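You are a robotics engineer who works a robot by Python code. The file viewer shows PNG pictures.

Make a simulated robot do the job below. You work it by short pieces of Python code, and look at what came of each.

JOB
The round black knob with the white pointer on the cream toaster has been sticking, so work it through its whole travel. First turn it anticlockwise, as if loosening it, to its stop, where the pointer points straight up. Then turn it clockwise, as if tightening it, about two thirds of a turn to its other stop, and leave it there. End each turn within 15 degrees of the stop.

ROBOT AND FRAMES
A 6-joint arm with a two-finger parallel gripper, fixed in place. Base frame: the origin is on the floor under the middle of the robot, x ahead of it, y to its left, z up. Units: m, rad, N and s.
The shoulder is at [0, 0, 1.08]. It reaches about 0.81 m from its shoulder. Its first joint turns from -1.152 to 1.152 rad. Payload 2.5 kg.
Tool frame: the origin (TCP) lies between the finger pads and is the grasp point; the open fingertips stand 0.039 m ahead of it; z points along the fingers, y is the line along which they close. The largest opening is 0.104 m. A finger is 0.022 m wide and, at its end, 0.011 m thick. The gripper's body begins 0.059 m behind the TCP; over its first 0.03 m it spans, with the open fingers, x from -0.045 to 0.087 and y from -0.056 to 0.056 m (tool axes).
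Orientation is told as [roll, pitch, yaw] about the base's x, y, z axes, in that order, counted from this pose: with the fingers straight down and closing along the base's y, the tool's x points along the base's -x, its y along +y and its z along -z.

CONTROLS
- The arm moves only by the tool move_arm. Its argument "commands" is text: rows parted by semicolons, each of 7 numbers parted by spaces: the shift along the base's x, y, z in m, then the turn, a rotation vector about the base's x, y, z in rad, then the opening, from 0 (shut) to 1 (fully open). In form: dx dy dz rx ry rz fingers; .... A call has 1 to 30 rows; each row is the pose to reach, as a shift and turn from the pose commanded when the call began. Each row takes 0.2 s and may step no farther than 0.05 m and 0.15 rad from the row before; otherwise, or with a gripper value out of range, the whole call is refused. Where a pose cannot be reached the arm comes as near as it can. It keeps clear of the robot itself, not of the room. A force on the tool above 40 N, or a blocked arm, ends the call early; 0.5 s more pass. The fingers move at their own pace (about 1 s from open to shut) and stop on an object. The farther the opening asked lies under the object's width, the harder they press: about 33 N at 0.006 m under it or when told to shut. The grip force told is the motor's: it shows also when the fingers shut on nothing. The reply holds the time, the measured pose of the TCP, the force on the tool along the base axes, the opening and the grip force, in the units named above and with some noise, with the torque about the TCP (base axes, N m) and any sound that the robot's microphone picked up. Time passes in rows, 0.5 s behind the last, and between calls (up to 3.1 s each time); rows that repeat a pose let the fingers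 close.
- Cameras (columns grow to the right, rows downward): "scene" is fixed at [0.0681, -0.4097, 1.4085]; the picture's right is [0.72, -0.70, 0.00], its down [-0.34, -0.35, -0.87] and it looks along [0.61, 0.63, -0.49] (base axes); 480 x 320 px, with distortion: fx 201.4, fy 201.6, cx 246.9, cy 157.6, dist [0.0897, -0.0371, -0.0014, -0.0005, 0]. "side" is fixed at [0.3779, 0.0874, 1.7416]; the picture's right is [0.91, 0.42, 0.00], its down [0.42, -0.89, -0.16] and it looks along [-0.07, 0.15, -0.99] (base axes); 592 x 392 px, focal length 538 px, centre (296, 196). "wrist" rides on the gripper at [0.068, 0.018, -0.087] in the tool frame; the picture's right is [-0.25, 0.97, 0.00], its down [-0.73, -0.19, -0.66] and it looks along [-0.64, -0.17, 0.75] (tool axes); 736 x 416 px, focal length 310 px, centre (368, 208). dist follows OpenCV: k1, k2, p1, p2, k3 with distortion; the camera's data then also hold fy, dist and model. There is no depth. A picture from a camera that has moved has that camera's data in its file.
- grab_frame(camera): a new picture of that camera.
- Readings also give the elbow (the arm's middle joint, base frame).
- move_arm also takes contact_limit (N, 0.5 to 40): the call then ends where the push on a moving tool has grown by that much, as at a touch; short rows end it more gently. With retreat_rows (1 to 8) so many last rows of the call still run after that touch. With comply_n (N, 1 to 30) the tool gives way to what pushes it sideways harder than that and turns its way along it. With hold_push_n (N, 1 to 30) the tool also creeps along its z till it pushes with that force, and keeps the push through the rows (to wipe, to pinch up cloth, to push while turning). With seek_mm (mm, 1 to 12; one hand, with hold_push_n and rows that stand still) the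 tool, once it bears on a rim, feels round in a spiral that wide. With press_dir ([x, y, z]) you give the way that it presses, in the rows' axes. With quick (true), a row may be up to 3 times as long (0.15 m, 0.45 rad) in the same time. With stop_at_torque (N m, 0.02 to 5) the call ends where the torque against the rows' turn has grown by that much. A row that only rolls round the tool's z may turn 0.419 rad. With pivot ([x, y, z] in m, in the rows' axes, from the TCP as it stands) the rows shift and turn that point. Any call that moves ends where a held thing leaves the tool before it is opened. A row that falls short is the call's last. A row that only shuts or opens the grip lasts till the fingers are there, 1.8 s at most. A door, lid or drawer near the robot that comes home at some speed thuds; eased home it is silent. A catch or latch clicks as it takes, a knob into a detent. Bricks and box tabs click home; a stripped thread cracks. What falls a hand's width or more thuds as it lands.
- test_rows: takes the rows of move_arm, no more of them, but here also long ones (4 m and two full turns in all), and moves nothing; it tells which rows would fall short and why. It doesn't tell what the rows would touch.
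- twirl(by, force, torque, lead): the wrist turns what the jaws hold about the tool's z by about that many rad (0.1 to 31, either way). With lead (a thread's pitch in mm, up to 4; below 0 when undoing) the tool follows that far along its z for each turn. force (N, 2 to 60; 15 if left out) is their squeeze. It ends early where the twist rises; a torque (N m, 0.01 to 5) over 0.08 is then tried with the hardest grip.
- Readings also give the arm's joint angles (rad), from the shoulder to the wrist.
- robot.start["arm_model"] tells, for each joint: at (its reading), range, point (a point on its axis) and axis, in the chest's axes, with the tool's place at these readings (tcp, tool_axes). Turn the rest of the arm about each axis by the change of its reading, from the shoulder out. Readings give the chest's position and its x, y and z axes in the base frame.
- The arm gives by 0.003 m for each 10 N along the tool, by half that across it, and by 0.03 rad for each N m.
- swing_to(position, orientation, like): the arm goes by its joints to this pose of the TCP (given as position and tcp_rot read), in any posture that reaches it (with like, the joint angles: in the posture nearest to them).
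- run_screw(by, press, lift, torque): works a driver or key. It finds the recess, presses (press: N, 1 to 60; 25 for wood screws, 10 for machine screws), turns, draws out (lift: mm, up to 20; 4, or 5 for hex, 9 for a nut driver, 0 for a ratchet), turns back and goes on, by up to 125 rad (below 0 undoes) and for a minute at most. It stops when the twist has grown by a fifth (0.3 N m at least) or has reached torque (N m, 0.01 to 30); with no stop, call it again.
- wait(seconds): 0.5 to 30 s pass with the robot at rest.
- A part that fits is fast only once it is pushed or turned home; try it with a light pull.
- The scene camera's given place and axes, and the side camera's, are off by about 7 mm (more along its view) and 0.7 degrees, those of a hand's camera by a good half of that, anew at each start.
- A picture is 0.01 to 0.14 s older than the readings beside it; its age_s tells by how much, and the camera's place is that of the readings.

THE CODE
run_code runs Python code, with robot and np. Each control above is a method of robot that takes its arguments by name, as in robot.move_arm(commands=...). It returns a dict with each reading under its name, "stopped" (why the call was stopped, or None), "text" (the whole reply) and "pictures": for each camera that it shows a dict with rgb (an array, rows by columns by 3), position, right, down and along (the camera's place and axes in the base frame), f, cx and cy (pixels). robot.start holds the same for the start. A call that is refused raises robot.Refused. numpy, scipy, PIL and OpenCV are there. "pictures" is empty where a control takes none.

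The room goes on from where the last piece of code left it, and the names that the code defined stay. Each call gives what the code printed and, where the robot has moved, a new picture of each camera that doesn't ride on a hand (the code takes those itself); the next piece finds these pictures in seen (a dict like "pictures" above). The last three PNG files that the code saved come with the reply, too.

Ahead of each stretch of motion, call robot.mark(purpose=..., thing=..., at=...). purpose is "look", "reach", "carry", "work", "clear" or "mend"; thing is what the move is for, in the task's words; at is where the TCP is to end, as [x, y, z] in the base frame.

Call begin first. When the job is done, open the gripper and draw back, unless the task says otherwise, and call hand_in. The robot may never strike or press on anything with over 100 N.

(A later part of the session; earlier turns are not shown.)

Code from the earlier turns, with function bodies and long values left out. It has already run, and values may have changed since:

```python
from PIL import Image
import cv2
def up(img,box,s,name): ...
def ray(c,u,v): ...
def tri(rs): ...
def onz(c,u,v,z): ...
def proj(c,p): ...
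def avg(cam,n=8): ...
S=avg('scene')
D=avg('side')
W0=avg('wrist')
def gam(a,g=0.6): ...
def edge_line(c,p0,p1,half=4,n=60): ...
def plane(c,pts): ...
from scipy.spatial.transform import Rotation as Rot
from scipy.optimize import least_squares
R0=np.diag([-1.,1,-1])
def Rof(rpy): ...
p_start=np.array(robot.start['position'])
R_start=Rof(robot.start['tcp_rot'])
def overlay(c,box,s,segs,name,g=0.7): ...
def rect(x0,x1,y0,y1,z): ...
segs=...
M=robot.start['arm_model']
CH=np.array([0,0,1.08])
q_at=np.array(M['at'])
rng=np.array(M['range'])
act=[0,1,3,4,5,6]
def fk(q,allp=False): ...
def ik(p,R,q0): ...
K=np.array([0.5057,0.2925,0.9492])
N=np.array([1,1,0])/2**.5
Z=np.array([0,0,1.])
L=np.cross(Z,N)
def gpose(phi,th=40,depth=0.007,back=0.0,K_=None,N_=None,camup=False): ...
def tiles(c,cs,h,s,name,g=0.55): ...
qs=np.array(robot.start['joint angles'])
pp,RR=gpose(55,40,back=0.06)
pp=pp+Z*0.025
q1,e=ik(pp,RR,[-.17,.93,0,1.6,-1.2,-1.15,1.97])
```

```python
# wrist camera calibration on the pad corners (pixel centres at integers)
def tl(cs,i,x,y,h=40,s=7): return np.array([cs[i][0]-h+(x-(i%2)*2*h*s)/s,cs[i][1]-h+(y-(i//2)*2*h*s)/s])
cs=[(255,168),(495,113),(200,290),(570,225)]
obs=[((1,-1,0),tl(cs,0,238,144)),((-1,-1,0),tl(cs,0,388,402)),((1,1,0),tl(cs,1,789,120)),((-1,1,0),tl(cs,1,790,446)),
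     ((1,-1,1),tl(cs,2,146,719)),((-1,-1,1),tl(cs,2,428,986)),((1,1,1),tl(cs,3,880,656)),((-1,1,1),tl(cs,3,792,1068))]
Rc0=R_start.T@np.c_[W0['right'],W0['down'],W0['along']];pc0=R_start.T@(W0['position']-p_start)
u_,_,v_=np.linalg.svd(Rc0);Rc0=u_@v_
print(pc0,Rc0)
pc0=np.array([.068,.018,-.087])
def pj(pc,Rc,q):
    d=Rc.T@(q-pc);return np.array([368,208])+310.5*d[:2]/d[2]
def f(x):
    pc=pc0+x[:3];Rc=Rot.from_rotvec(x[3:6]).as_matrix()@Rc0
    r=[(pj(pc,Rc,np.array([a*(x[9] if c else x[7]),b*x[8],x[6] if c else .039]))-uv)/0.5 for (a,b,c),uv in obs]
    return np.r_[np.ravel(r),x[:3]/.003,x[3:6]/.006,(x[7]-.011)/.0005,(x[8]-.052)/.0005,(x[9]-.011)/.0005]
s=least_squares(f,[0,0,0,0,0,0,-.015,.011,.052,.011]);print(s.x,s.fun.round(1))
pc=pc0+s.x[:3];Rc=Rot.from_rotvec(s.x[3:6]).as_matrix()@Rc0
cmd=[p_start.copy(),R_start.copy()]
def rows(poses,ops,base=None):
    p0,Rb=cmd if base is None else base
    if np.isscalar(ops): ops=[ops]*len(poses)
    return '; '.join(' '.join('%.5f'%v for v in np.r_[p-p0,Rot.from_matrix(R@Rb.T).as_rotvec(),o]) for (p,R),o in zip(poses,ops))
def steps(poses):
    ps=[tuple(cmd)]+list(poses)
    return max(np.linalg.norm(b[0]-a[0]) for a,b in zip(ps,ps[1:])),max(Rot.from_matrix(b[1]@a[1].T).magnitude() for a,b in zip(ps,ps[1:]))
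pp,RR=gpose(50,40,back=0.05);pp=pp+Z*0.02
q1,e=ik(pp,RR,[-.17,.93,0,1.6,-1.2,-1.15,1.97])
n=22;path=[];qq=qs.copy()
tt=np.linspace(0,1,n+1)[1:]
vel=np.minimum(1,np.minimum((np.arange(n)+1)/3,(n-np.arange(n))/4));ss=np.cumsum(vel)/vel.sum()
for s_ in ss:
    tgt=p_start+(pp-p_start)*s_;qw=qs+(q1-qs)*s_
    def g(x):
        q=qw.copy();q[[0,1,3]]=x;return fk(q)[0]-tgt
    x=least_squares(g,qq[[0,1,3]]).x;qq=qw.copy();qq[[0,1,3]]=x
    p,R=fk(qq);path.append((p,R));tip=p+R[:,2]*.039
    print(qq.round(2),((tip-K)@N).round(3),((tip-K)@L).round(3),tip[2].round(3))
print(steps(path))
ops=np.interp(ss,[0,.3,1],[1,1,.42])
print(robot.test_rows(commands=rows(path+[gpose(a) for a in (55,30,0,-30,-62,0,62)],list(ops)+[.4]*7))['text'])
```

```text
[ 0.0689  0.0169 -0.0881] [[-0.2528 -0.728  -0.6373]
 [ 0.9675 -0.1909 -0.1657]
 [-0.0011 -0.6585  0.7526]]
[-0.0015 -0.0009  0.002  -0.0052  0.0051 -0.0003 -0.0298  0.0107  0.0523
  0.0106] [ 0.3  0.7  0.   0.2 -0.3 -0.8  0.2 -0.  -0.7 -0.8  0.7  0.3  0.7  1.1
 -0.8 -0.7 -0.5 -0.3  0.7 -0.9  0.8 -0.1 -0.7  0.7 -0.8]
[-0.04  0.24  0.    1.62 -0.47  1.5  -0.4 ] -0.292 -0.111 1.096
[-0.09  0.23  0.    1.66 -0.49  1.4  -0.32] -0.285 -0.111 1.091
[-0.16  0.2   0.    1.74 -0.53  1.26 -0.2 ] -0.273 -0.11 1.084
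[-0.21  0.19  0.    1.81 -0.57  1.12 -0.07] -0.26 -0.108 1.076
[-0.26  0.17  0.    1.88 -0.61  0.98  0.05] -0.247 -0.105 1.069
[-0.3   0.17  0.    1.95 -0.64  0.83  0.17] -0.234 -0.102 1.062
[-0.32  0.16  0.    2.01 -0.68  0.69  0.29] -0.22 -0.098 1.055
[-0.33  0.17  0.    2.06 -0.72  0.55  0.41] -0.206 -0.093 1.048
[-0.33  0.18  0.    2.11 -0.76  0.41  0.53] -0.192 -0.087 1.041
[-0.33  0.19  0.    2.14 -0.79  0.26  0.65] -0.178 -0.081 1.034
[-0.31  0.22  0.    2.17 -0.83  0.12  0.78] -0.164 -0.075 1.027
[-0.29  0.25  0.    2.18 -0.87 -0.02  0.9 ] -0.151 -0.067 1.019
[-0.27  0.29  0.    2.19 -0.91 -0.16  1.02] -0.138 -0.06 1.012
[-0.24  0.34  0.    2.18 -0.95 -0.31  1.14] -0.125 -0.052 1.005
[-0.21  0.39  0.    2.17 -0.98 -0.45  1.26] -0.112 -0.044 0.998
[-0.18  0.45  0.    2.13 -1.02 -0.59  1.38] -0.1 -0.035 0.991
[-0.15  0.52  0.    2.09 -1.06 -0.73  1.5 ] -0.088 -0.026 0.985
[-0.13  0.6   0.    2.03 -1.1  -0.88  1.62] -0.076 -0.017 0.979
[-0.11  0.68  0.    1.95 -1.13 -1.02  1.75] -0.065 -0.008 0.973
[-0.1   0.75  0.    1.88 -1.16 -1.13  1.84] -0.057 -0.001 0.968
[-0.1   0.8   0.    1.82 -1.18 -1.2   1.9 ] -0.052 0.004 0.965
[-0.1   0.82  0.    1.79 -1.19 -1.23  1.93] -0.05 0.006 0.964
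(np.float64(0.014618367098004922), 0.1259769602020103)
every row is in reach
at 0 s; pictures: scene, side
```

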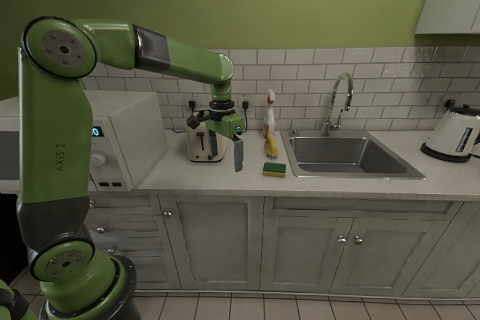

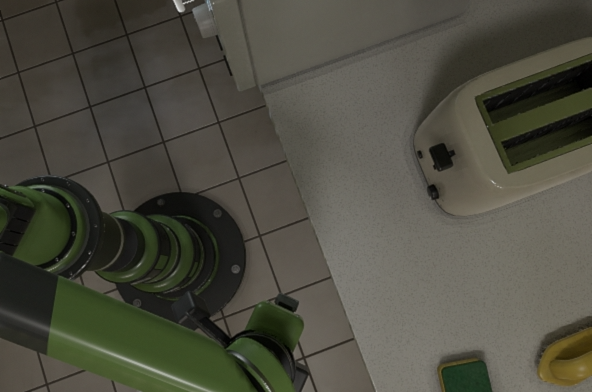

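```python
log=[]
def go(poses,ops,**kw):
    r=robot.move_arm(commands=rows(poses,ops),**kw)
    log.append(r);print(r['text'])
    if r['stopped'] is None: cmd[0],cmd[1]=poses[-1][0].copy(),poses[-1][1].copy()
    else: cmd[0],cmd[1]=np.array(r['position']),Rof(r['tcp_rot'])
    print('pos err',np.array(r['position'])-poses[-1][0],'rot err',Rot.from_matrix(Rof(r['tcp_rot'])@poses[-1][1].T).as_rotvec())
    return r
robot.mark(purpose='reach',thing='black knob on the toaster',at=[float(v) for v in path[-1][0]])
r=go(path,list(np.interp(ss,[0,.3,1],[1,1,.38])))
W1=avg('wrist',6);r1=r
print({a:b for a,b in W1.items() if a!='rgb'})
up(gam(W1['rgb'],.7),(0,0,736,416),2,'a.png')
```

```text
time_s: 4.8
position: [0.4561, 0.2272, 0.9805]
tcp_rot: [1.076, -0.519, 0.045]
contact_force: [0.5, -0.2, 1.0]
torque: [0.01, 0.0, 0.0]
opening: 0.0402
finger_force: 0.1
joint angles: [-0.099, 0.817, 0.0, 1.798, -1.189, -1.232, 1.922]
elbow: [0.2573, 0.0284, 1.2877]
joints allow a turn about the tool's z of: [1.047, -4.887]
chest position: [-0.0003, 0.0009, 1.0803]
chest axes: [[1.0, 0.0, 0.0], [0.0, 1.0, 0.0], [0.0, 0.0, 1.0]]
pos err [-0.0021  0.0002  0.0006] rot err [ 0.0001 -0.0042 -0.0006]
{'position': array([0.3728, 0.1549, 0.995 ]), 'right': array([-0.222 ,  0.4488,  0.8656]), 'down': array([ 0.5911, -0.6441,  0.4855]), 'along': array([ 0.7755,  0.6194, -0.1223]), 'f': 310.5, 'cx': 368.0, 'cy': 208.0, 'age_s': 0.046}
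at 5 s; pictures: scene, side, a.png
```

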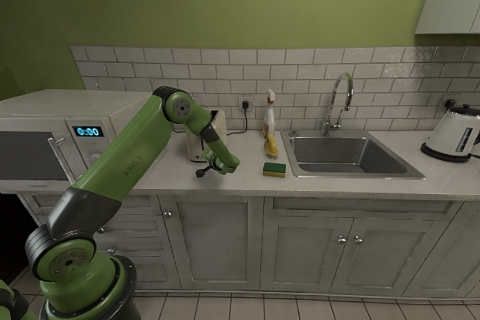

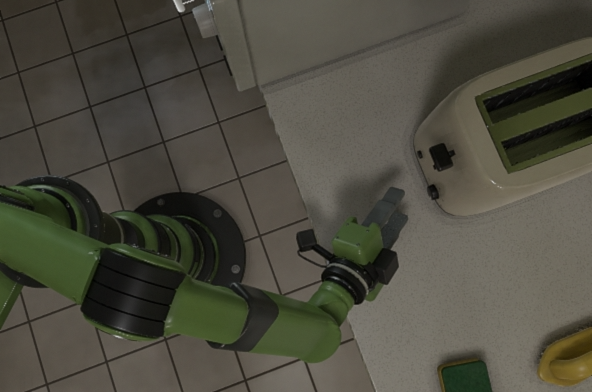

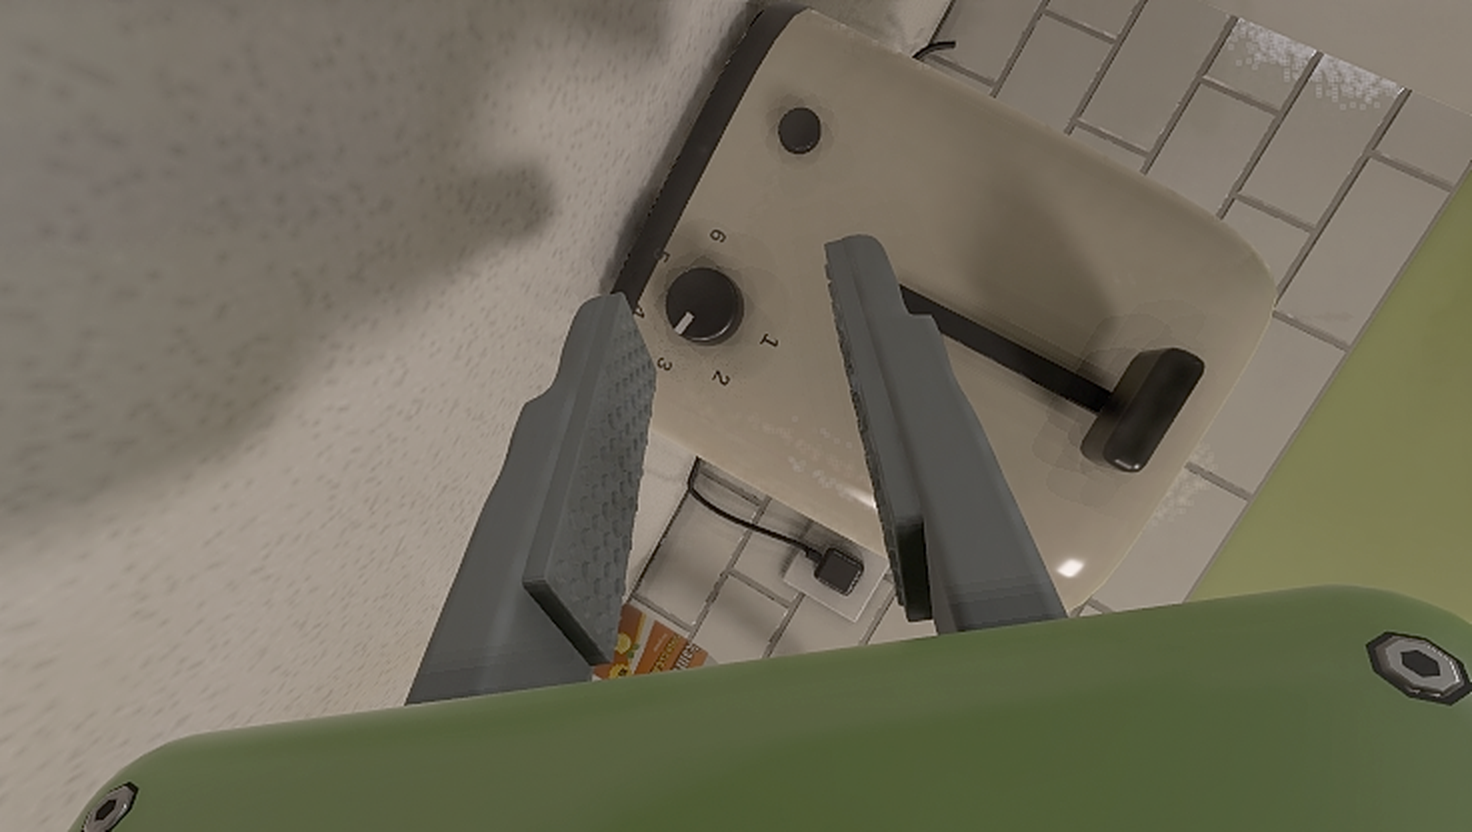

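```python
g=[robot.grab_frame(camera='wrist') for _ in range(4)]
print(g[0].keys())
for x in g: print(x['pictures']['wrist']['position'],x['pictures']['wrist']['along'])
print(fk(np.array(r1['joint angles']))[0])
up(gam(W1['rgb'],.6),(295,100,405,210),10,'a.png')
tiles(W1,[(320,170),(425,140),(285,305),(450,280)],40,7,'b.png')
```

```text
dict_keys(['stopped', 'text', 'taken', 'pictures'])
[0.3728 0.1549 0.995 ] [ 0.7755  0.6194 -0.1223]
[0.3728 0.1549 0.995 ] [ 0.7755  0.6194 -0.1223]
[0.3728 0.1549 0.995 ] [ 0.7755  0.6194 -0.1223]
[0.3728 0.1549 0.995 ] [ 0.7755  0.6194 -0.1223]
[0.4572 0.2268 0.98  ]
at 5 s; pictures: a.png, b.png
```

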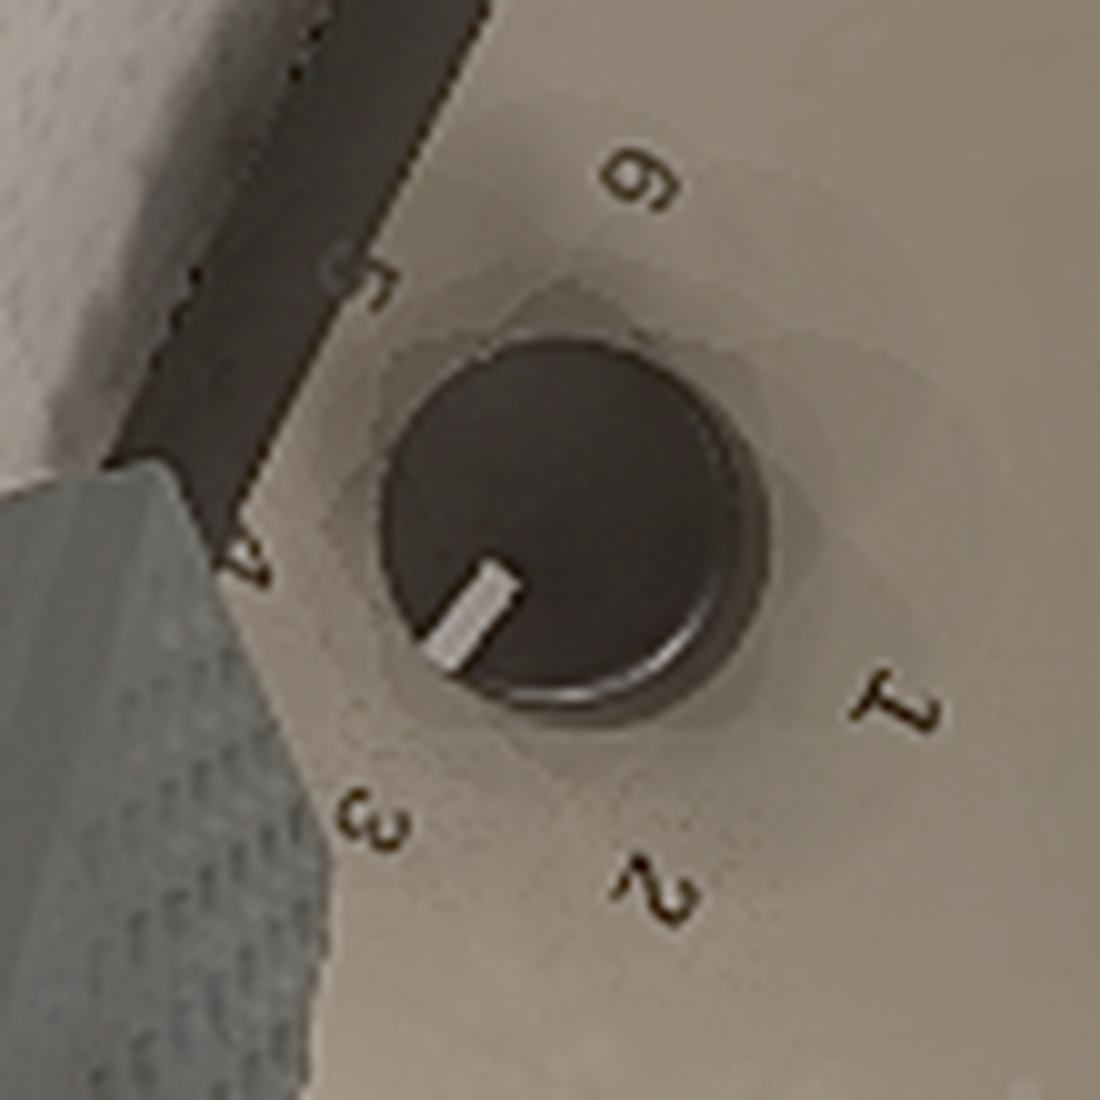

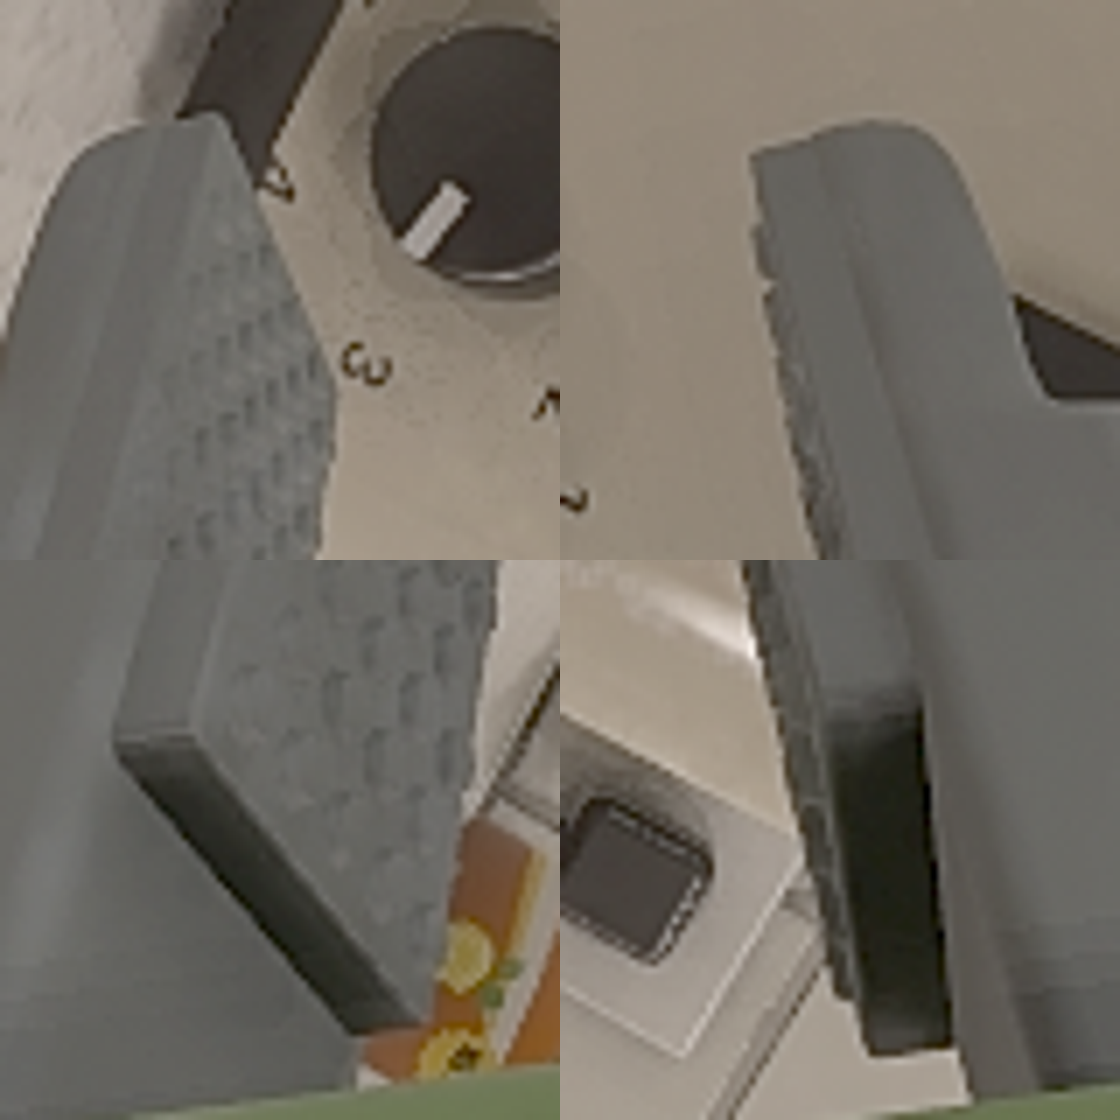

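```python
cs2=[(320,170),(425,140),(285,305),(450,280)]
obs2=[((1,-1,0),tl(cs2,0,218,110)),((-1,-1,0),tl(cs2,0,337,385)),((1,1,0),tl(cs2,1,750,155)),((1,-1,1),tl(cs2,2,190,737)),((-1,-1,1),tl(cs2,2,430,1030)),((1,1,1),tl(cs2,3,828,715)),((-1,1,1),tl(cs2,3,865,1058))]
def f(x):
    pc=pc0+x[:3];Rc=Rot.from_rotvec(x[3:6]).as_matrix()@Rc0
    r=[(pj(pc,Rc,np.array([a*x[7],b*(x[8]-dd),x[6] if c else .039]))-uv)/0.5 for ob,dd in((obs,0),(obs2,x[9])) for (a,b,c),uv in ob]
    return np.r_[np.ravel(r),x[:3]/.003,x[3:6]/.006,(x[7]-.011)/.0005,(x[8]-.0524)/.0005,(x[9]-.0321)/.0002]
s=least_squares(f,[0,0,0,0,0,0,-.03,.011,.052,.032]);print(s.x,s.fun.round(1))
pc=pc0+s.x[:3];Rc=Rot.from_rotvec(s.x[3:6]).as_matrix()@Rc0
def toolpose(c,r):
    Rm=np.c_[c['right'],c['down'],c['along']]@Rc0.T
    pf,Rf=fk(np.array(r['joint angles']))
    R=Rot.from_matrix([Rm,Rof(r['tcp_rot'])]).mean().as_matrix()
    ps=np.array([c['position']-R@pc0,r['position'],pf]);print(ps)
    return ps.mean(0),R
def cal(c,p,R):
    c=dict(c);c['position']=p+R@pc;A=R@Rc;c['right'],c['down'],c['along']=A.T;return c
T0=toolpose(W0,robot.start);T1=toolpose(W1,r1)
C0=cal(W0,*T0);C1=cal(W1,*T1)
a0={'6':(778,356),'1':(792,657),'2':(534,757),'3':(352,711),'pi':(502,543),'po':(424,586)}
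a1={'6':(640,181),'1':(897,707),'2':(655,892),'3':(373,820),'pi':(505,571),'po':(438,665)}
def nlz(p): return np.array([(p-K)@N,(p-K)@L,p[2]])
for k in a0:
    p,e=tri([ray(C0,636+a0[k][0]/9,50+a0[k][1]/9),ray(C1,295+a1[k][0]/10,100+a1[k][1]/10)]);print(k,nlz(p),np.round(e,4))
def rectify(c,z,nr,lr,res=0.0005):
    nn,ll=np.meshgrid(np.arange(*nr,res),np.arange(*lr,res),indexing='ij')
    Pw=K[None,None]*[1,1,0]+nn[...,None]*N+ll[...,None]*L+z*Z
    q=Pw-c['position'];d=q@c['along'];u=c['cx']+c['f']*(q@c['right'])/d-.5;v=c['cy']+c['f']*(q@c['down'])/d-.5
    return cv2.remap(c['rgb'].astype(np.float32).mean(2),u.astype(np.float32),v.astype(np.float32),cv2.INTER_LINEAR)
def hp(a): return cv2.GaussianBlur(a,(0,0),1.2)-cv2.GaussianBlur(a,(0,0),5)
for z in np.arange(.896,.925,.002):
    A=hp(rectify(C0,z,(-.075,-.005),(-.035,.04)));B=hp(rectify(C1,z,(-.075,-.005),(-.035,.04)))
    A=np.clip(A,-2,2);B=np.clip(B,-2,2)
    m=cv2.matchTemplate(A,B[6:-6,6:-6],cv2.TM_CCOEFF_NORMED);print(round(z,3),m[6,6].round(2),m.max().round(2),np.array(np.unravel_index(m.argmax(),m.shape))-6)
Image.fromarray(np.hstack([rectify(c,.91,(-.12,.04),(-.08,.1)) for c in(C0,C1)]).clip(0,255).astype(np.uint8)).resize((1440,640)).save('a.png')
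```

```text
[ 0.0051  0.004  -0.0024  0.0046 -0.0055  0.0271 -0.0363  0.0112  0.0552
  0.0312] [  3.1  16.5   4.5  12.9  -2.3   7.    0.9   6.5  -3.1  38.3   2.6  32.9
   3.7  38.5   4.7  32.6  -1.6  -9.8  -0.6 -12.8   1.  -17.5   1.3 -31.5
  -2.4 -35.5  -8.5 -38.8  -0.6 -39.6   1.7   1.3  -0.8   0.8  -0.9   4.5
   0.5   5.6  -4.6]
[[0.3747 0.0035 1.1391]
 [0.3756 0.0046 1.138 ]
 [0.375  0.0044 1.1392]]
[[0.457  0.2268 0.979 ]
 [0.4561 0.2272 0.9805]
 [0.4572 0.2268 0.98  ]]
6 [0.0143 0.0224 0.9338] [0.0036 0.0036]
1 [ 0.0121 -0.0004  0.9665] [0.0027 0.0027]
2 [ 0.0138 -0.0186  0.9571] [0.0021 0.0021]
3 [ 0.0163 -0.0237  0.936 ] [0.0021 0.0021]
pi [ 0.0049 -0.0043  0.9398] [0.0028 0.0028]
po [ 0.004  -0.0114  0.9389] [0.0023 0.0023]
0.896 -0.03 0.09 [ 5 -6]
0.898 -0.05 0.03 [-6  0]
0.9 -0.03 0.04 [-6 -3]
0.902 0.0 0.04 [2 6]
0.904 -0.02 0.04 [5 6]
0.906 0.01 0.02 [-5 -6]
0.908 -0.01 0.06 [-6  5]
0.91 0.02 0.06 [-2  3]
0.912 0.02 0.07 [3 1]
0.914 -0.04 0.08 [6 1]
0.916 -0.03 0.04 [-2 -6]
0.918 -0.0 0.04 [ 1 -6]
0.92 -0.02 0.05 [ 6 -6]
0.922 -0.01 0.01 [ 3 -1]
0.924 -0.02 0.01 [ 6 -1]
at 5 s; pictures: a.png
```

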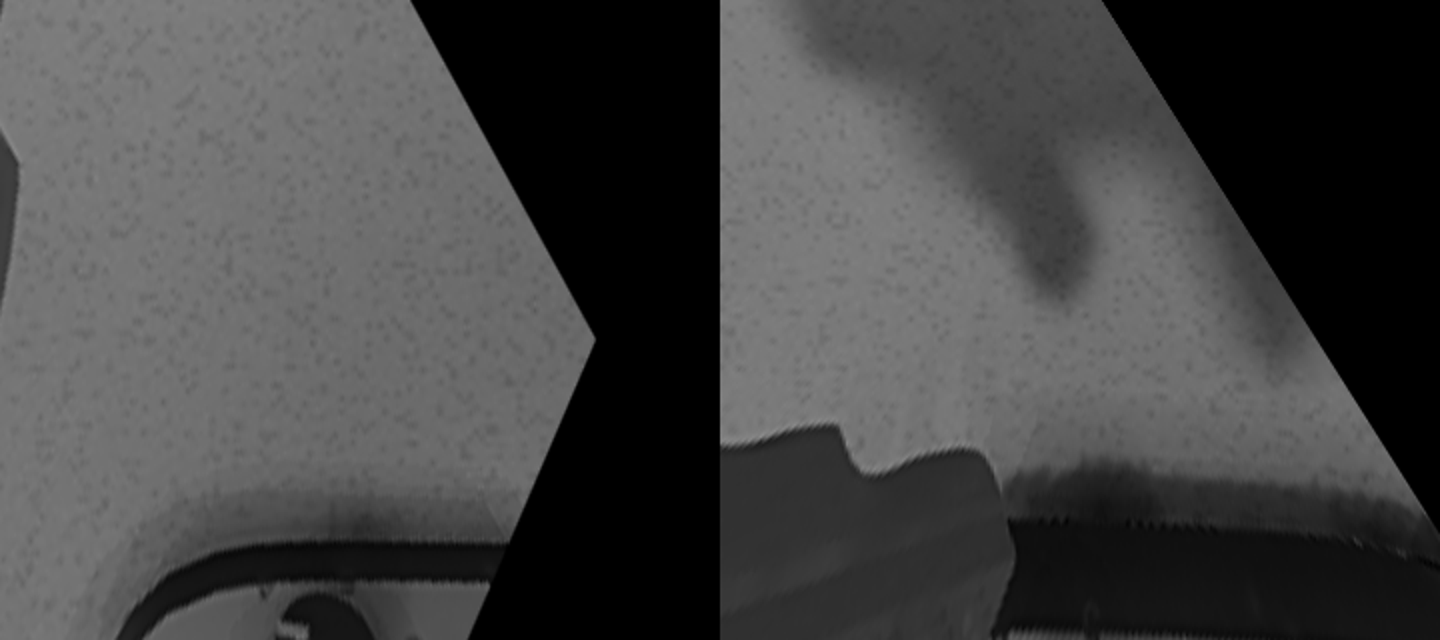

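```python
def f(x):
    pc=pc0+x[:3];Rc=Rot.from_rotvec(x[3:6]).as_matrix()@Rc0
    r=[(pj(pc,Rc,np.array([a*x[7],b*(x[8]-dd),dz+(x[6] if c else .039)]))-uv)/0.5 for ob,dd,dz in((obs,0,0),(obs2,x[9],x[10])) for (a,b,c),uv in ob]
    return np.r_[np.ravel(r),x[:3]/.003,x[3:6]/.006,(x[7]-.011)/.0005,(x[8]-.0524)/.0005,(x[9]-.0321)/.0002]
s=least_squares(f,[0,0,0,0,0,0,-.03,.011,.052,.032,0]);print(s.x,s.fun.round(1))
pc=pc0+s.x[:3];Rc=Rot.from_rotvec(s.x[3:6]).as_matrix()@Rc0
C0=cal(W0,*T0);C1=cal(W1,*T1)
for k in a0:
    p,e=tri([ray(C0,636+a0[k][0]/9,50+a0[k][1]/9),ray(C1,295+a1[k][0]/10,100+a1[k][1]/10)]);print(k,nlz(p),np.round(e,4))
for z in np.arange(.896,.925,.002):
    A=hp(rectify(C0,z,(-.09,-.015),(-.06,.06)));B=hp(rectify(C1,z,(-.09,-.015),(-.06,.06)))
    A=np.clip(A,-2,2);B=np.clip(B,-2,2)
    m=cv2.matchTemplate(A,B[20:-20,20:-20],cv2.TM_CCOEFF_NORMED);print(round(z,3),m[20,20].round(2),m.max().round(2),np.array(np.unravel_index(m.argmax(),m.shape))-20)
```

```text
[-0.0006 -0.0005  0.0005 -0.0044  0.0039 -0.0004 -0.0307  0.0107  0.053
  0.032  -0.0117] [ 0.4  0.6 -0.4 -0.7 -0.3 -0.6  0.2 -1.  -1.1 -0.7  0.  -0.   0.4  1.8
 -1.  -0.7  0.1  0.5  0.5  1.9  0.1 -1.   1.5 -0.  -0.7 -0.2 -1.7 -1.
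  2.2  0.9 -0.2 -0.2  0.2 -0.7  0.7 -0.1 -0.7  1.2 -0.7]
6 [0.004  0.0228 0.9393] [0. 0.]
1 [0.0035 0.0014 0.9697] [0. 0.]
2 [ 0.0035 -0.016   0.9617] [0. 0.]
3 [ 0.0034 -0.0207  0.9433] [0. 0.]
pi [-0.0065 -0.0028  0.946 ] [0.0001 0.0001]
po [-0.0079 -0.0095  0.9455] [0.0001 0.0001]
0.896 -0.01 0.07 [-15  -3]
0.898 0.01 0.1 [-12  -2]
0.9 0.01 0.1 [-10  -2]
0.902 -0.01 0.16 [-7  4]
0.904 -0.02 0.28 [-4  2]
0.906 0.26 0.46 [-2  1]
0.908 0.57 0.61 [1 1]
0.91 0.05 0.66 [4 0]
0.912 -0.08 0.52 [ 7 -1]
0.914 0.02 0.32 [10 -1]
0.916 0.07 0.18 [14  1]
0.918 0.01 0.11 [18  3]
0.92 0.01 0.11 [-16  15]
0.922 0.0 0.1 [-13  14]
0.924 0.0 0.08 [ 20 -16]
at 5 s; pictures: none, as the robot has not moved
```

```python
def outline(c,ctr,rad,n=72):
    g=c['rgb'].astype(np.float32).mean(2);pts=[]
    for a in np.linspace(0,2*np.pi,n,endpoint=False):
        o=np.arange(rad[0],rad[1],.1);xy=np.array(ctr)+o[:,None]*[np.cos(a),np.sin(a)]
        v=cv2.remap(g,(xy[:,0]-.5).astype(np.float32)[None],(xy[:,1]-.5).astype(np.float32)[None],cv2.INTER_CUBIC)[0]
        d=np.convolve(np.gradient(v),np.ones(7),'same');pts.append(xy[d.argmax()])
    return np.array(pts)
def circ(C,r,n_=N,m=90):
    l=np.cross(Z,n_);l/=np.linalg.norm(l);u=np.cross(n_,l);a=np.linspace(0,2*np.pi,m)
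    return C+r*(np.cos(a)[:,None]*l+np.sin(a)[:,None]*u)
def silres(c,pts,C,r,ln):
    uv=np.array([proj(c,p) for p in np.r_[circ(C+N*.001,r),circ(C,r-.001),circ(C+N*ln,r)]]).astype(np.float32)
    from scipy.spatial import ConvexHull
    eq=ConvexHull(uv.astype(float)).equations
    return (pts@eq[:,:2].T+eq[:,2]).max(1)
o0=outline(C0,(702,110.5),(8,23));o1=outline(C1,(352.5,153.3),(15,23))
def f(x): return np.r_[silres(C0,o0,x[:3],x[3],x[4]),silres(C1,o1,x[:3],x[3],x[4])]
x0=np.r_[K-N*.007+L*.002-Z*.003,.0115,.01]
s2=least_squares(f,x0,loss='soft_l1',f_scale=.3,diff_step=None,x_scale=.001,jac=lambda x:np.array([(f(x+e*5e-5)-f(x-e*5e-5))/1e-4 for e in np.eye(5)]).T)
print(s2.x,nlz(s2.x[:3]),np.median(np.abs(s2.fun)))
KF=s2.x[:3];kr=s2.x[3];kl=s2.x[4]
sg=[(circ(KF,kr),(0,255,0)),(circ(KF+N*kl,kr),(255,0,0))]
overlay(C0,(666,80,736,145),12,sg,'a.png',.6);overlay(C1,(315,115,390,190),12,sg,'b.png',.6)
print('lever',nlz(tri([ray(C1,585,205),ray(D,390+310/7,100+415/7)])[0]))
```

```text
[0.5007 0.2894 0.9475 0.0115 0.0094] [-0.0057  0.0013  0.9475] 0.1996164939397147
lever [-0.0154  0.0339  1.0721]
at 5 s; pictures: a.png, b.png
```

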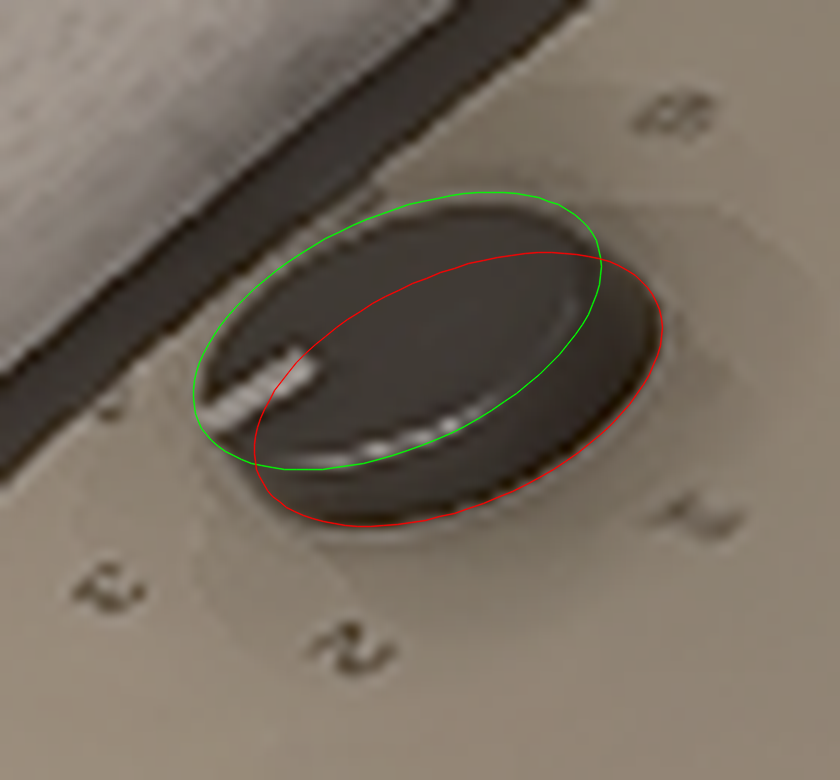

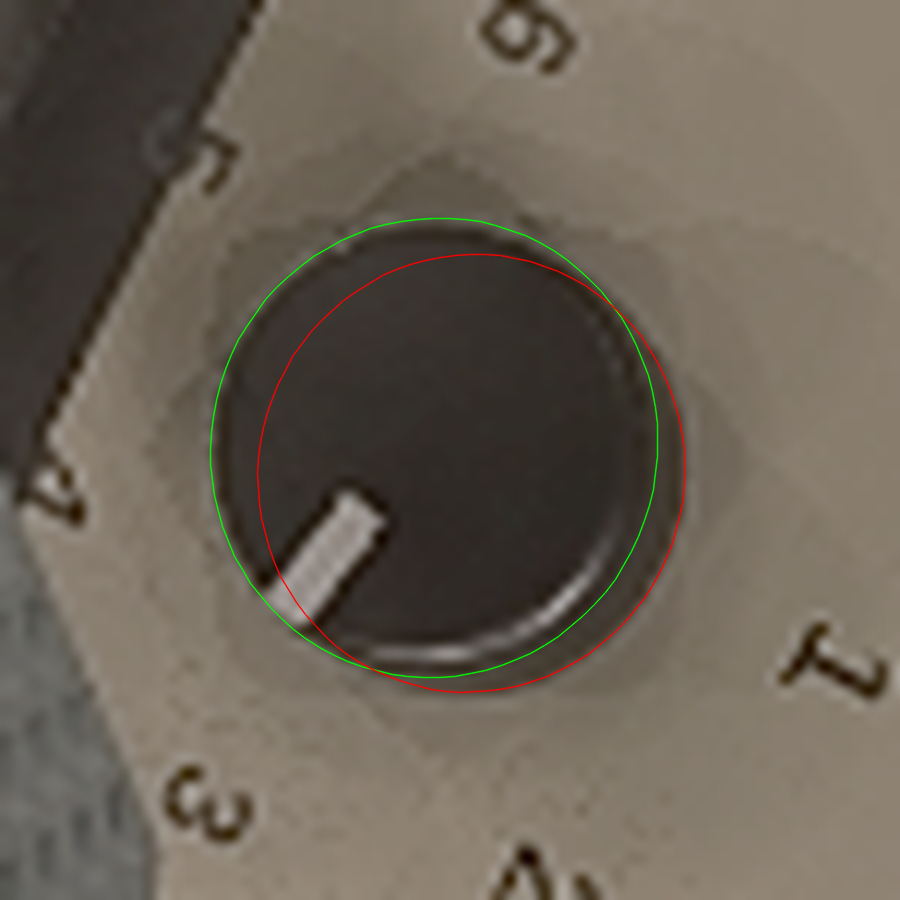

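```python
def ztip(w): return 0.039-0.0117*(0.1041-w)/0.0639
def gp(phi,depth,w,th=40,off=np.zeros(3)):
    t=np.radians(th);z=N*np.cos(t)-Z*np.sin(t);x=np.cross(L,z)
    R=Rot.from_rotvec(N*np.radians(phi)).as_matrix()@np.c_[x,L,z]
    return KF+off+N*depth-R@np.array([-0.0105,0,ztip(w)]),R
def interp(a,b,n,ease=True):
    out=[];rv=Rot.from_matrix(b[1]@a[1].T).as_rotvec()
    for i in range(1,n+1):
        s=i/n
        if ease: s=0.5*s+0.5*(3*s*s-2*s**3)
        out.append((a[0]+(b[0]-a[0])*s,Rot.from_rotvec(rv*s).as_matrix()@a[1]))
    return out
tg=gp(48,-0.006,0.032)
robot.mark(purpose='reach',thing='black knob on the toaster',at=[float(v) for v in gp(48,0.007,0.022)[0]])
r2=go(interp(tuple(cmd),tg,6),0.30)
W2=avg('wrist',6);T2=toolpose(W2,r2);C2=cal(W2,*T2)
w=r2['opening']
def pads(T,w): return [([T[0]+T[1]@np.array([a*.0107,b*(w/2+.001),z]) for a,z in((1,0),(1,ztip(w)),(-1,ztip(w)),(-1,0))],(255,255,0)) for b in(1,-1)]
overlay(C2,(290,100,450,240),7,sg+pads(T2,w),'a.png',.6)
```

```text
time_s: 6.4
position: [0.4825, 0.2615, 0.9536]
tcp_rot: [1.048, -0.54, 0.055]
contact_force: [-0.2, -0.4, 0.3]
torque: [0.0, -0.02, 0.01]
opening: 0.0311
finger_force: 0.2
joint angles: [-0.176, 0.92, 0.0, 1.665, -1.161, -1.154, 1.901]
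elbow: [0.274, 0.0497, 1.2565]
joints allow a turn about the tool's z of: [1.047, -4.887]
chest position: [-0.0003, 0.0009, 1.0803]
chest axes: [[1.0, 0.0, 0.0], [0.0, 1.0, 0.0], [0.0, 0.0, 1.0]]
pos err [ 0.0003 -0.0005  0.0004] rot err [ 0.0017 -0.0017 -0.0046]
[[0.4817 0.2626 0.9533]
 [0.4825 0.2615 0.9536]
 [0.4816 0.2612 0.9541]]
at 6 s; pictures: scene, side, a.png
```

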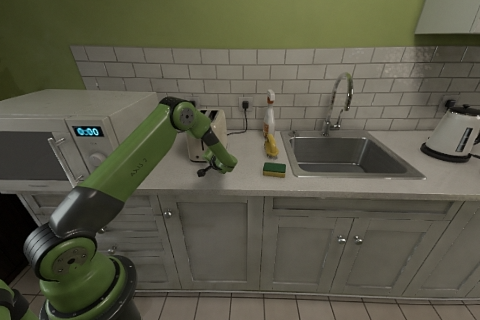

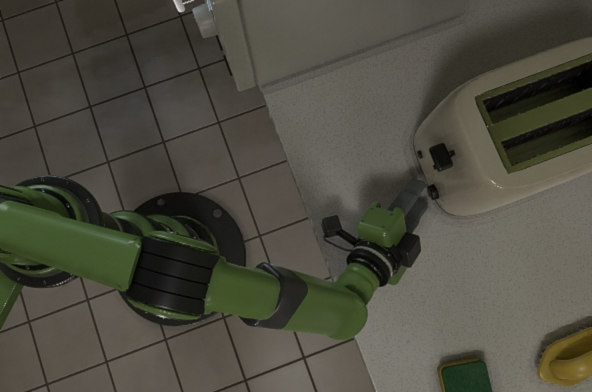

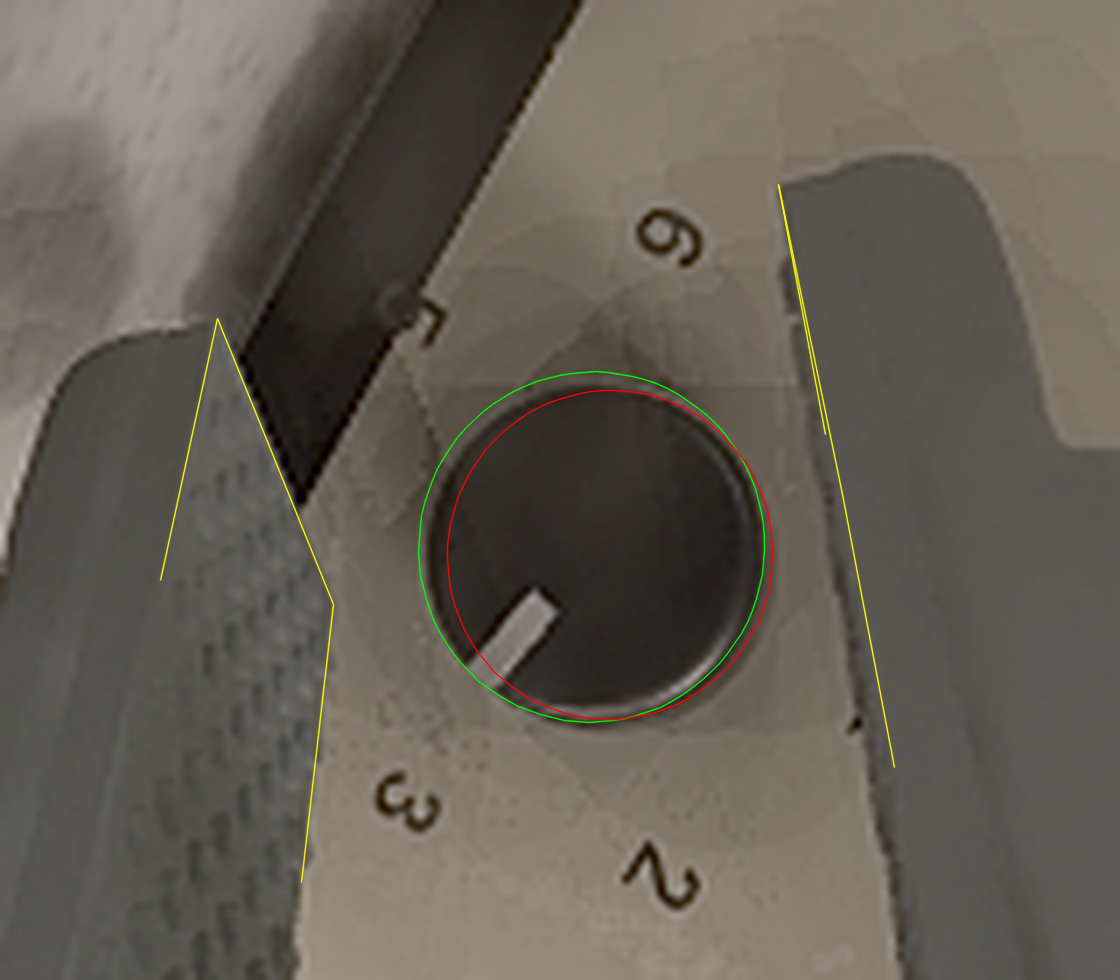

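```python
o2=outline(C2,(290+598/7,100+551/7),(20,28))
def f(x): return np.r_[silres(C0,o0,x[:3],x[3],x[4]),silres(C1,o1,x[:3],x[3],x[4]),silres(C2,o2,x[:3],x[3],x[4])]
s2=least_squares(f,s2.x,loss='soft_l1',f_scale=.3,x_scale=.001,jac=lambda x:np.array([(f(x+e*5e-5)-f(x-e*5e-5))/1e-4 for e in np.eye(5)]).T)
print(s2.x,nlz(s2.x[:3]),np.median(np.abs(s2.fun)))
assert np.linalg.norm(s2.x[:3]-KF)<0.0015
KF=s2.x[:3];kr=s2.x[3];kl=s2.x[4]
DEP=0.0072;WG=0.021
tg=gp(48,DEP,WG)
ps_=interp(tuple(cmd),tg,4)
r3=go(ps_+[tg],[.30,.30,.30,.27,.16])
W3=avg('wrist',4);T3=toolpose(W3,r3);C3=cal(W3,*T3)
sg=[(circ(KF,kr),(0,255,0)),(circ(KF+N*kl,kr),(255,0,0))]
overlay(C3,(290,100,450,240),7,sg+pads(T3,r3['opening']),'a.png',.6)
```

```text
[0.5003 0.289  0.9474 0.0111 0.0107] [-0.0063  0.0013  0.9474] 0.5522850625280995
time_s: 8.7
position: [0.4915, 0.2719, 0.9524]
tcp_rot: [1.042, -0.534, 0.061]
contact_force: [1.5, 0.1, 0.0]
torque: [-0.04, 0.03, -0.05]
opening: 0.024
finger_force: 32.3
joint angles: [-0.195, 0.944, 0.0, 1.6, -1.187, -1.134, 1.95]
elbow: [0.277, 0.0568, 1.2531]
joints allow a turn about the tool's z of: [1.047, -4.887]
chest position: [-0.0002, 0.0009, 1.0803]
chest axes: [[1.0, 0.0, -0.0001], [0.0, 1.0, 0.0], [0.0001, 0.0, 1.0]]
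pos err [-0.0001 -0.0007  0.0001] rot err [-0.0038  0.004  -0.0017]
[[0.4902 0.2715 0.9526]
 [0.4915 0.2719 0.9524]
 [0.4917 0.2716 0.9531]]
at 9 s; pictures: scene, side, a.png
```

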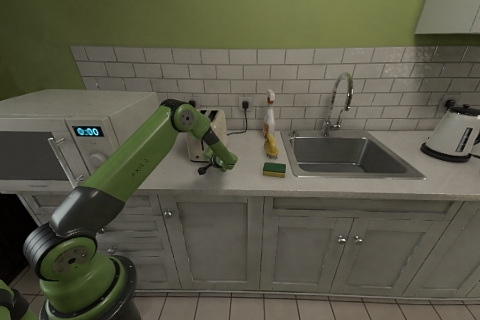

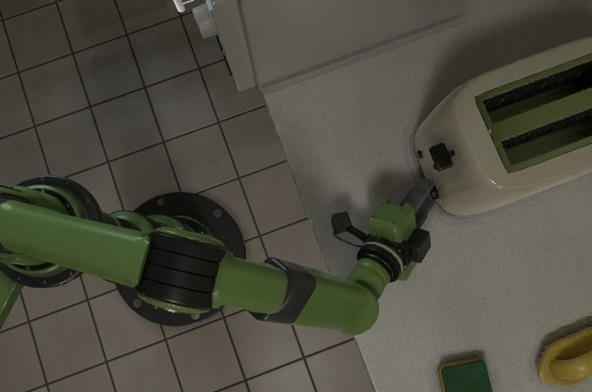

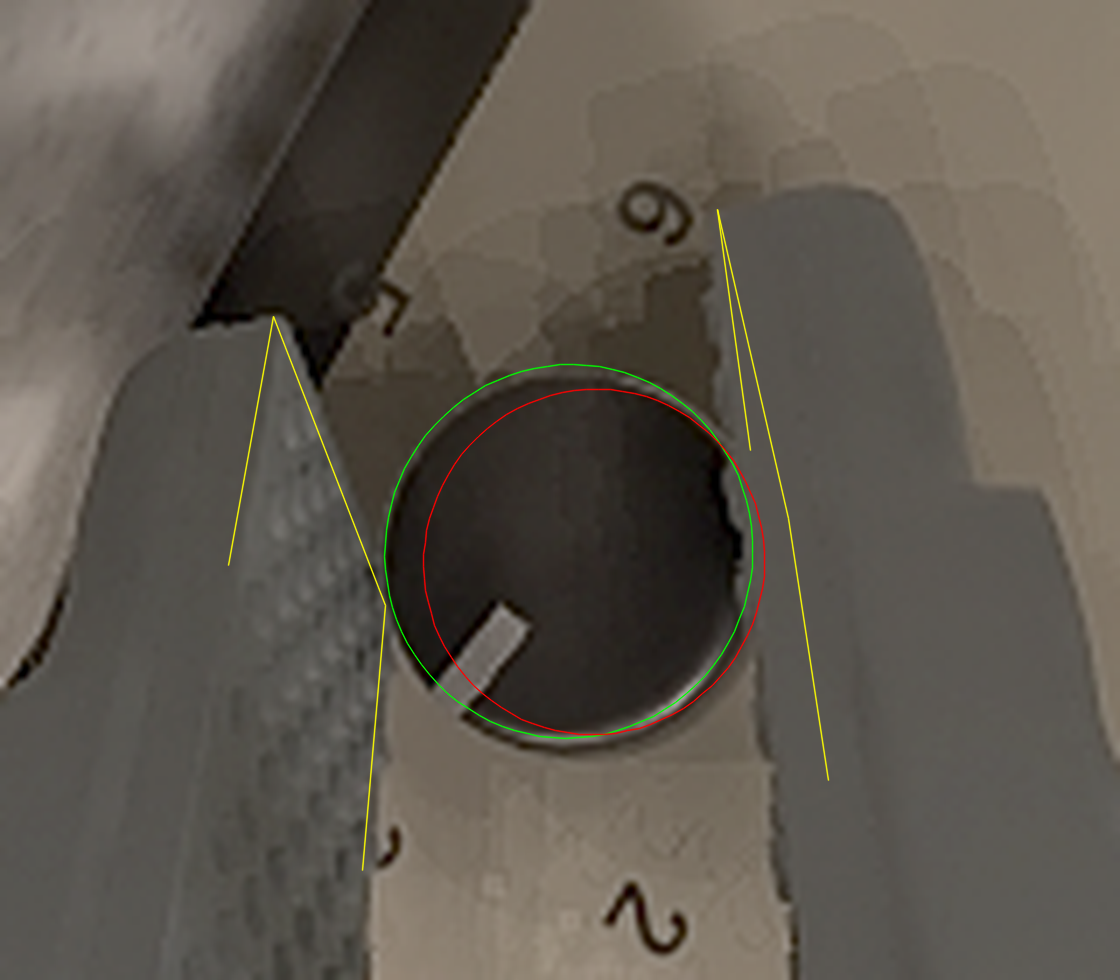

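```python
def arc(a,b,step=5.0):
    n=max(2,int(np.ceil(abs(b-a)/step))+1)
    v=np.ones(n);v[0]=.5;v[-1]=.5
    return [gp(a+(b-a)*s,DEP,WG) for s in np.cumsum(v)/v.sum()]
def phi_of(R):
    y=R[:,1];return np.degrees(np.arctan2(y@Z,y@L))
def front(c,n_off,half=0.035,res=0.0001):
    a=np.arange(-half,half,res);rr,uu=np.meshgrid(a,-a)
    Pw=KF+N*n_off-rr[...,None]*L+uu[...,None]*Z
    q=Pw-c['position'];d=q@c['along'];u=c['cx']+c['f']*(q@c['right'])/d-.5;v=c['cy']+c['f']*(q@c['down'])/d-.5
    return cv2.remap(c['rgb'],u.astype(np.float32),v.astype(np.float32),cv2.INTER_CUBIC)
def look(r,name='a.png'):
    W=avg('wrist',4)
    Rm=np.c_[W['right'],W['down'],W['along']]@Rc0.T;R=Rot.from_matrix([Rm,Rof(r['tcp_rot'])]).mean().as_matrix()
    p=np.mean([W['position']-R@pc0,r['position'],fk(np.array(r['joint angles']))[0]],0)
    C=cal(W,p,R);im=front(C,-0.0003);g=im.astype(float).mean(2)
    yy,xx=np.mgrid[:700,:700];m=np.hypot(xx-350,yy-350)<112
    from scipy import ndimage as ndi
    med=np.median(g[np.hypot(xx-350,yy-350)<80]);inner=np.hypot(xx-350,yy-350)<85
    th=(med+g[inner].max())/2;lab,_=ndi.label(m&(g>th));k=lab[inner][g[inner].argmax()]
    y,x=np.nonzero(lab==k);ang=np.degrees(np.arctan2(x.mean()-350,350-y.mean()))
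    F=np.array(r['contact_force']);tq=np.array(r['torque'])+np.cross(np.array(r['position'])-KF,F)
    print('phi %.1f pointer(centroid) %.1f  F n,l,z'%(phi_of(R),ang),np.array([F@N,F@L,F[2]]).round(1),'knob torque %.3f'%(tq@N))
    im=gam(im,.6).copy();cv2.circle(im,(350,350),115,(0,255,0),1)
    Image.fromarray(np.hstack([im,cv2.resize(gam(W['rgb'],.7),(1238,700))[:,250:1000]])).save(name)
    return C
print('check',phi_of(gp(48,DEP,WG)[1]));look(r3,'b.png')
robot.mark(purpose='work',thing='black knob on the toaster, anticlockwise to its stop',at=[float(v) for v in gp(-49,DEP,WG)[0]])
r4=go(arc(48,-40,4.5),.16,stop_at_torque=0.3)
C4=look(r4)
```

```text
check 48.00000000000001
phi 48.1 pointer(centroid) 97.6  F n,l,z [ 1.1 -1.   0. ] knob torque -0.002
time_s: 13.4
position: [0.4852, 0.2781, 0.9532]
tcp_rot: [-0.912, -0.625, 1.433]
contact_force: [-1.2, 0.4, -5.8]
torque: [-0.06, 0.11, -0.06]
opening: 0.0233
finger_force: 31.9
joint angles: [-0.632, 0.785, 0.0, 1.948, 0.693, -0.787, -0.843]
elbow: [0.2041, 0.1496, 1.2917]
joints allow a turn about the tool's z of: [3.84, -2.094]
chest position: [-0.0003, 0.0009, 1.0803]
chest axes: [[1.0, 0.0, 0.0], [0.0, 1.0, 0.0], [0.0, 0.0, 1.0]]
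heard: click
pos err [ 0.0007 -0.0016  0.0002] rot err [-0.0016  0.0044 -0.0031]
phi -39.9 pointer(centroid) 21.2  F n,l,z [-0.6  1.1 -5.8] knob torque 0.011
at 13 s; pictures: scene, side, b.png, a.png
```

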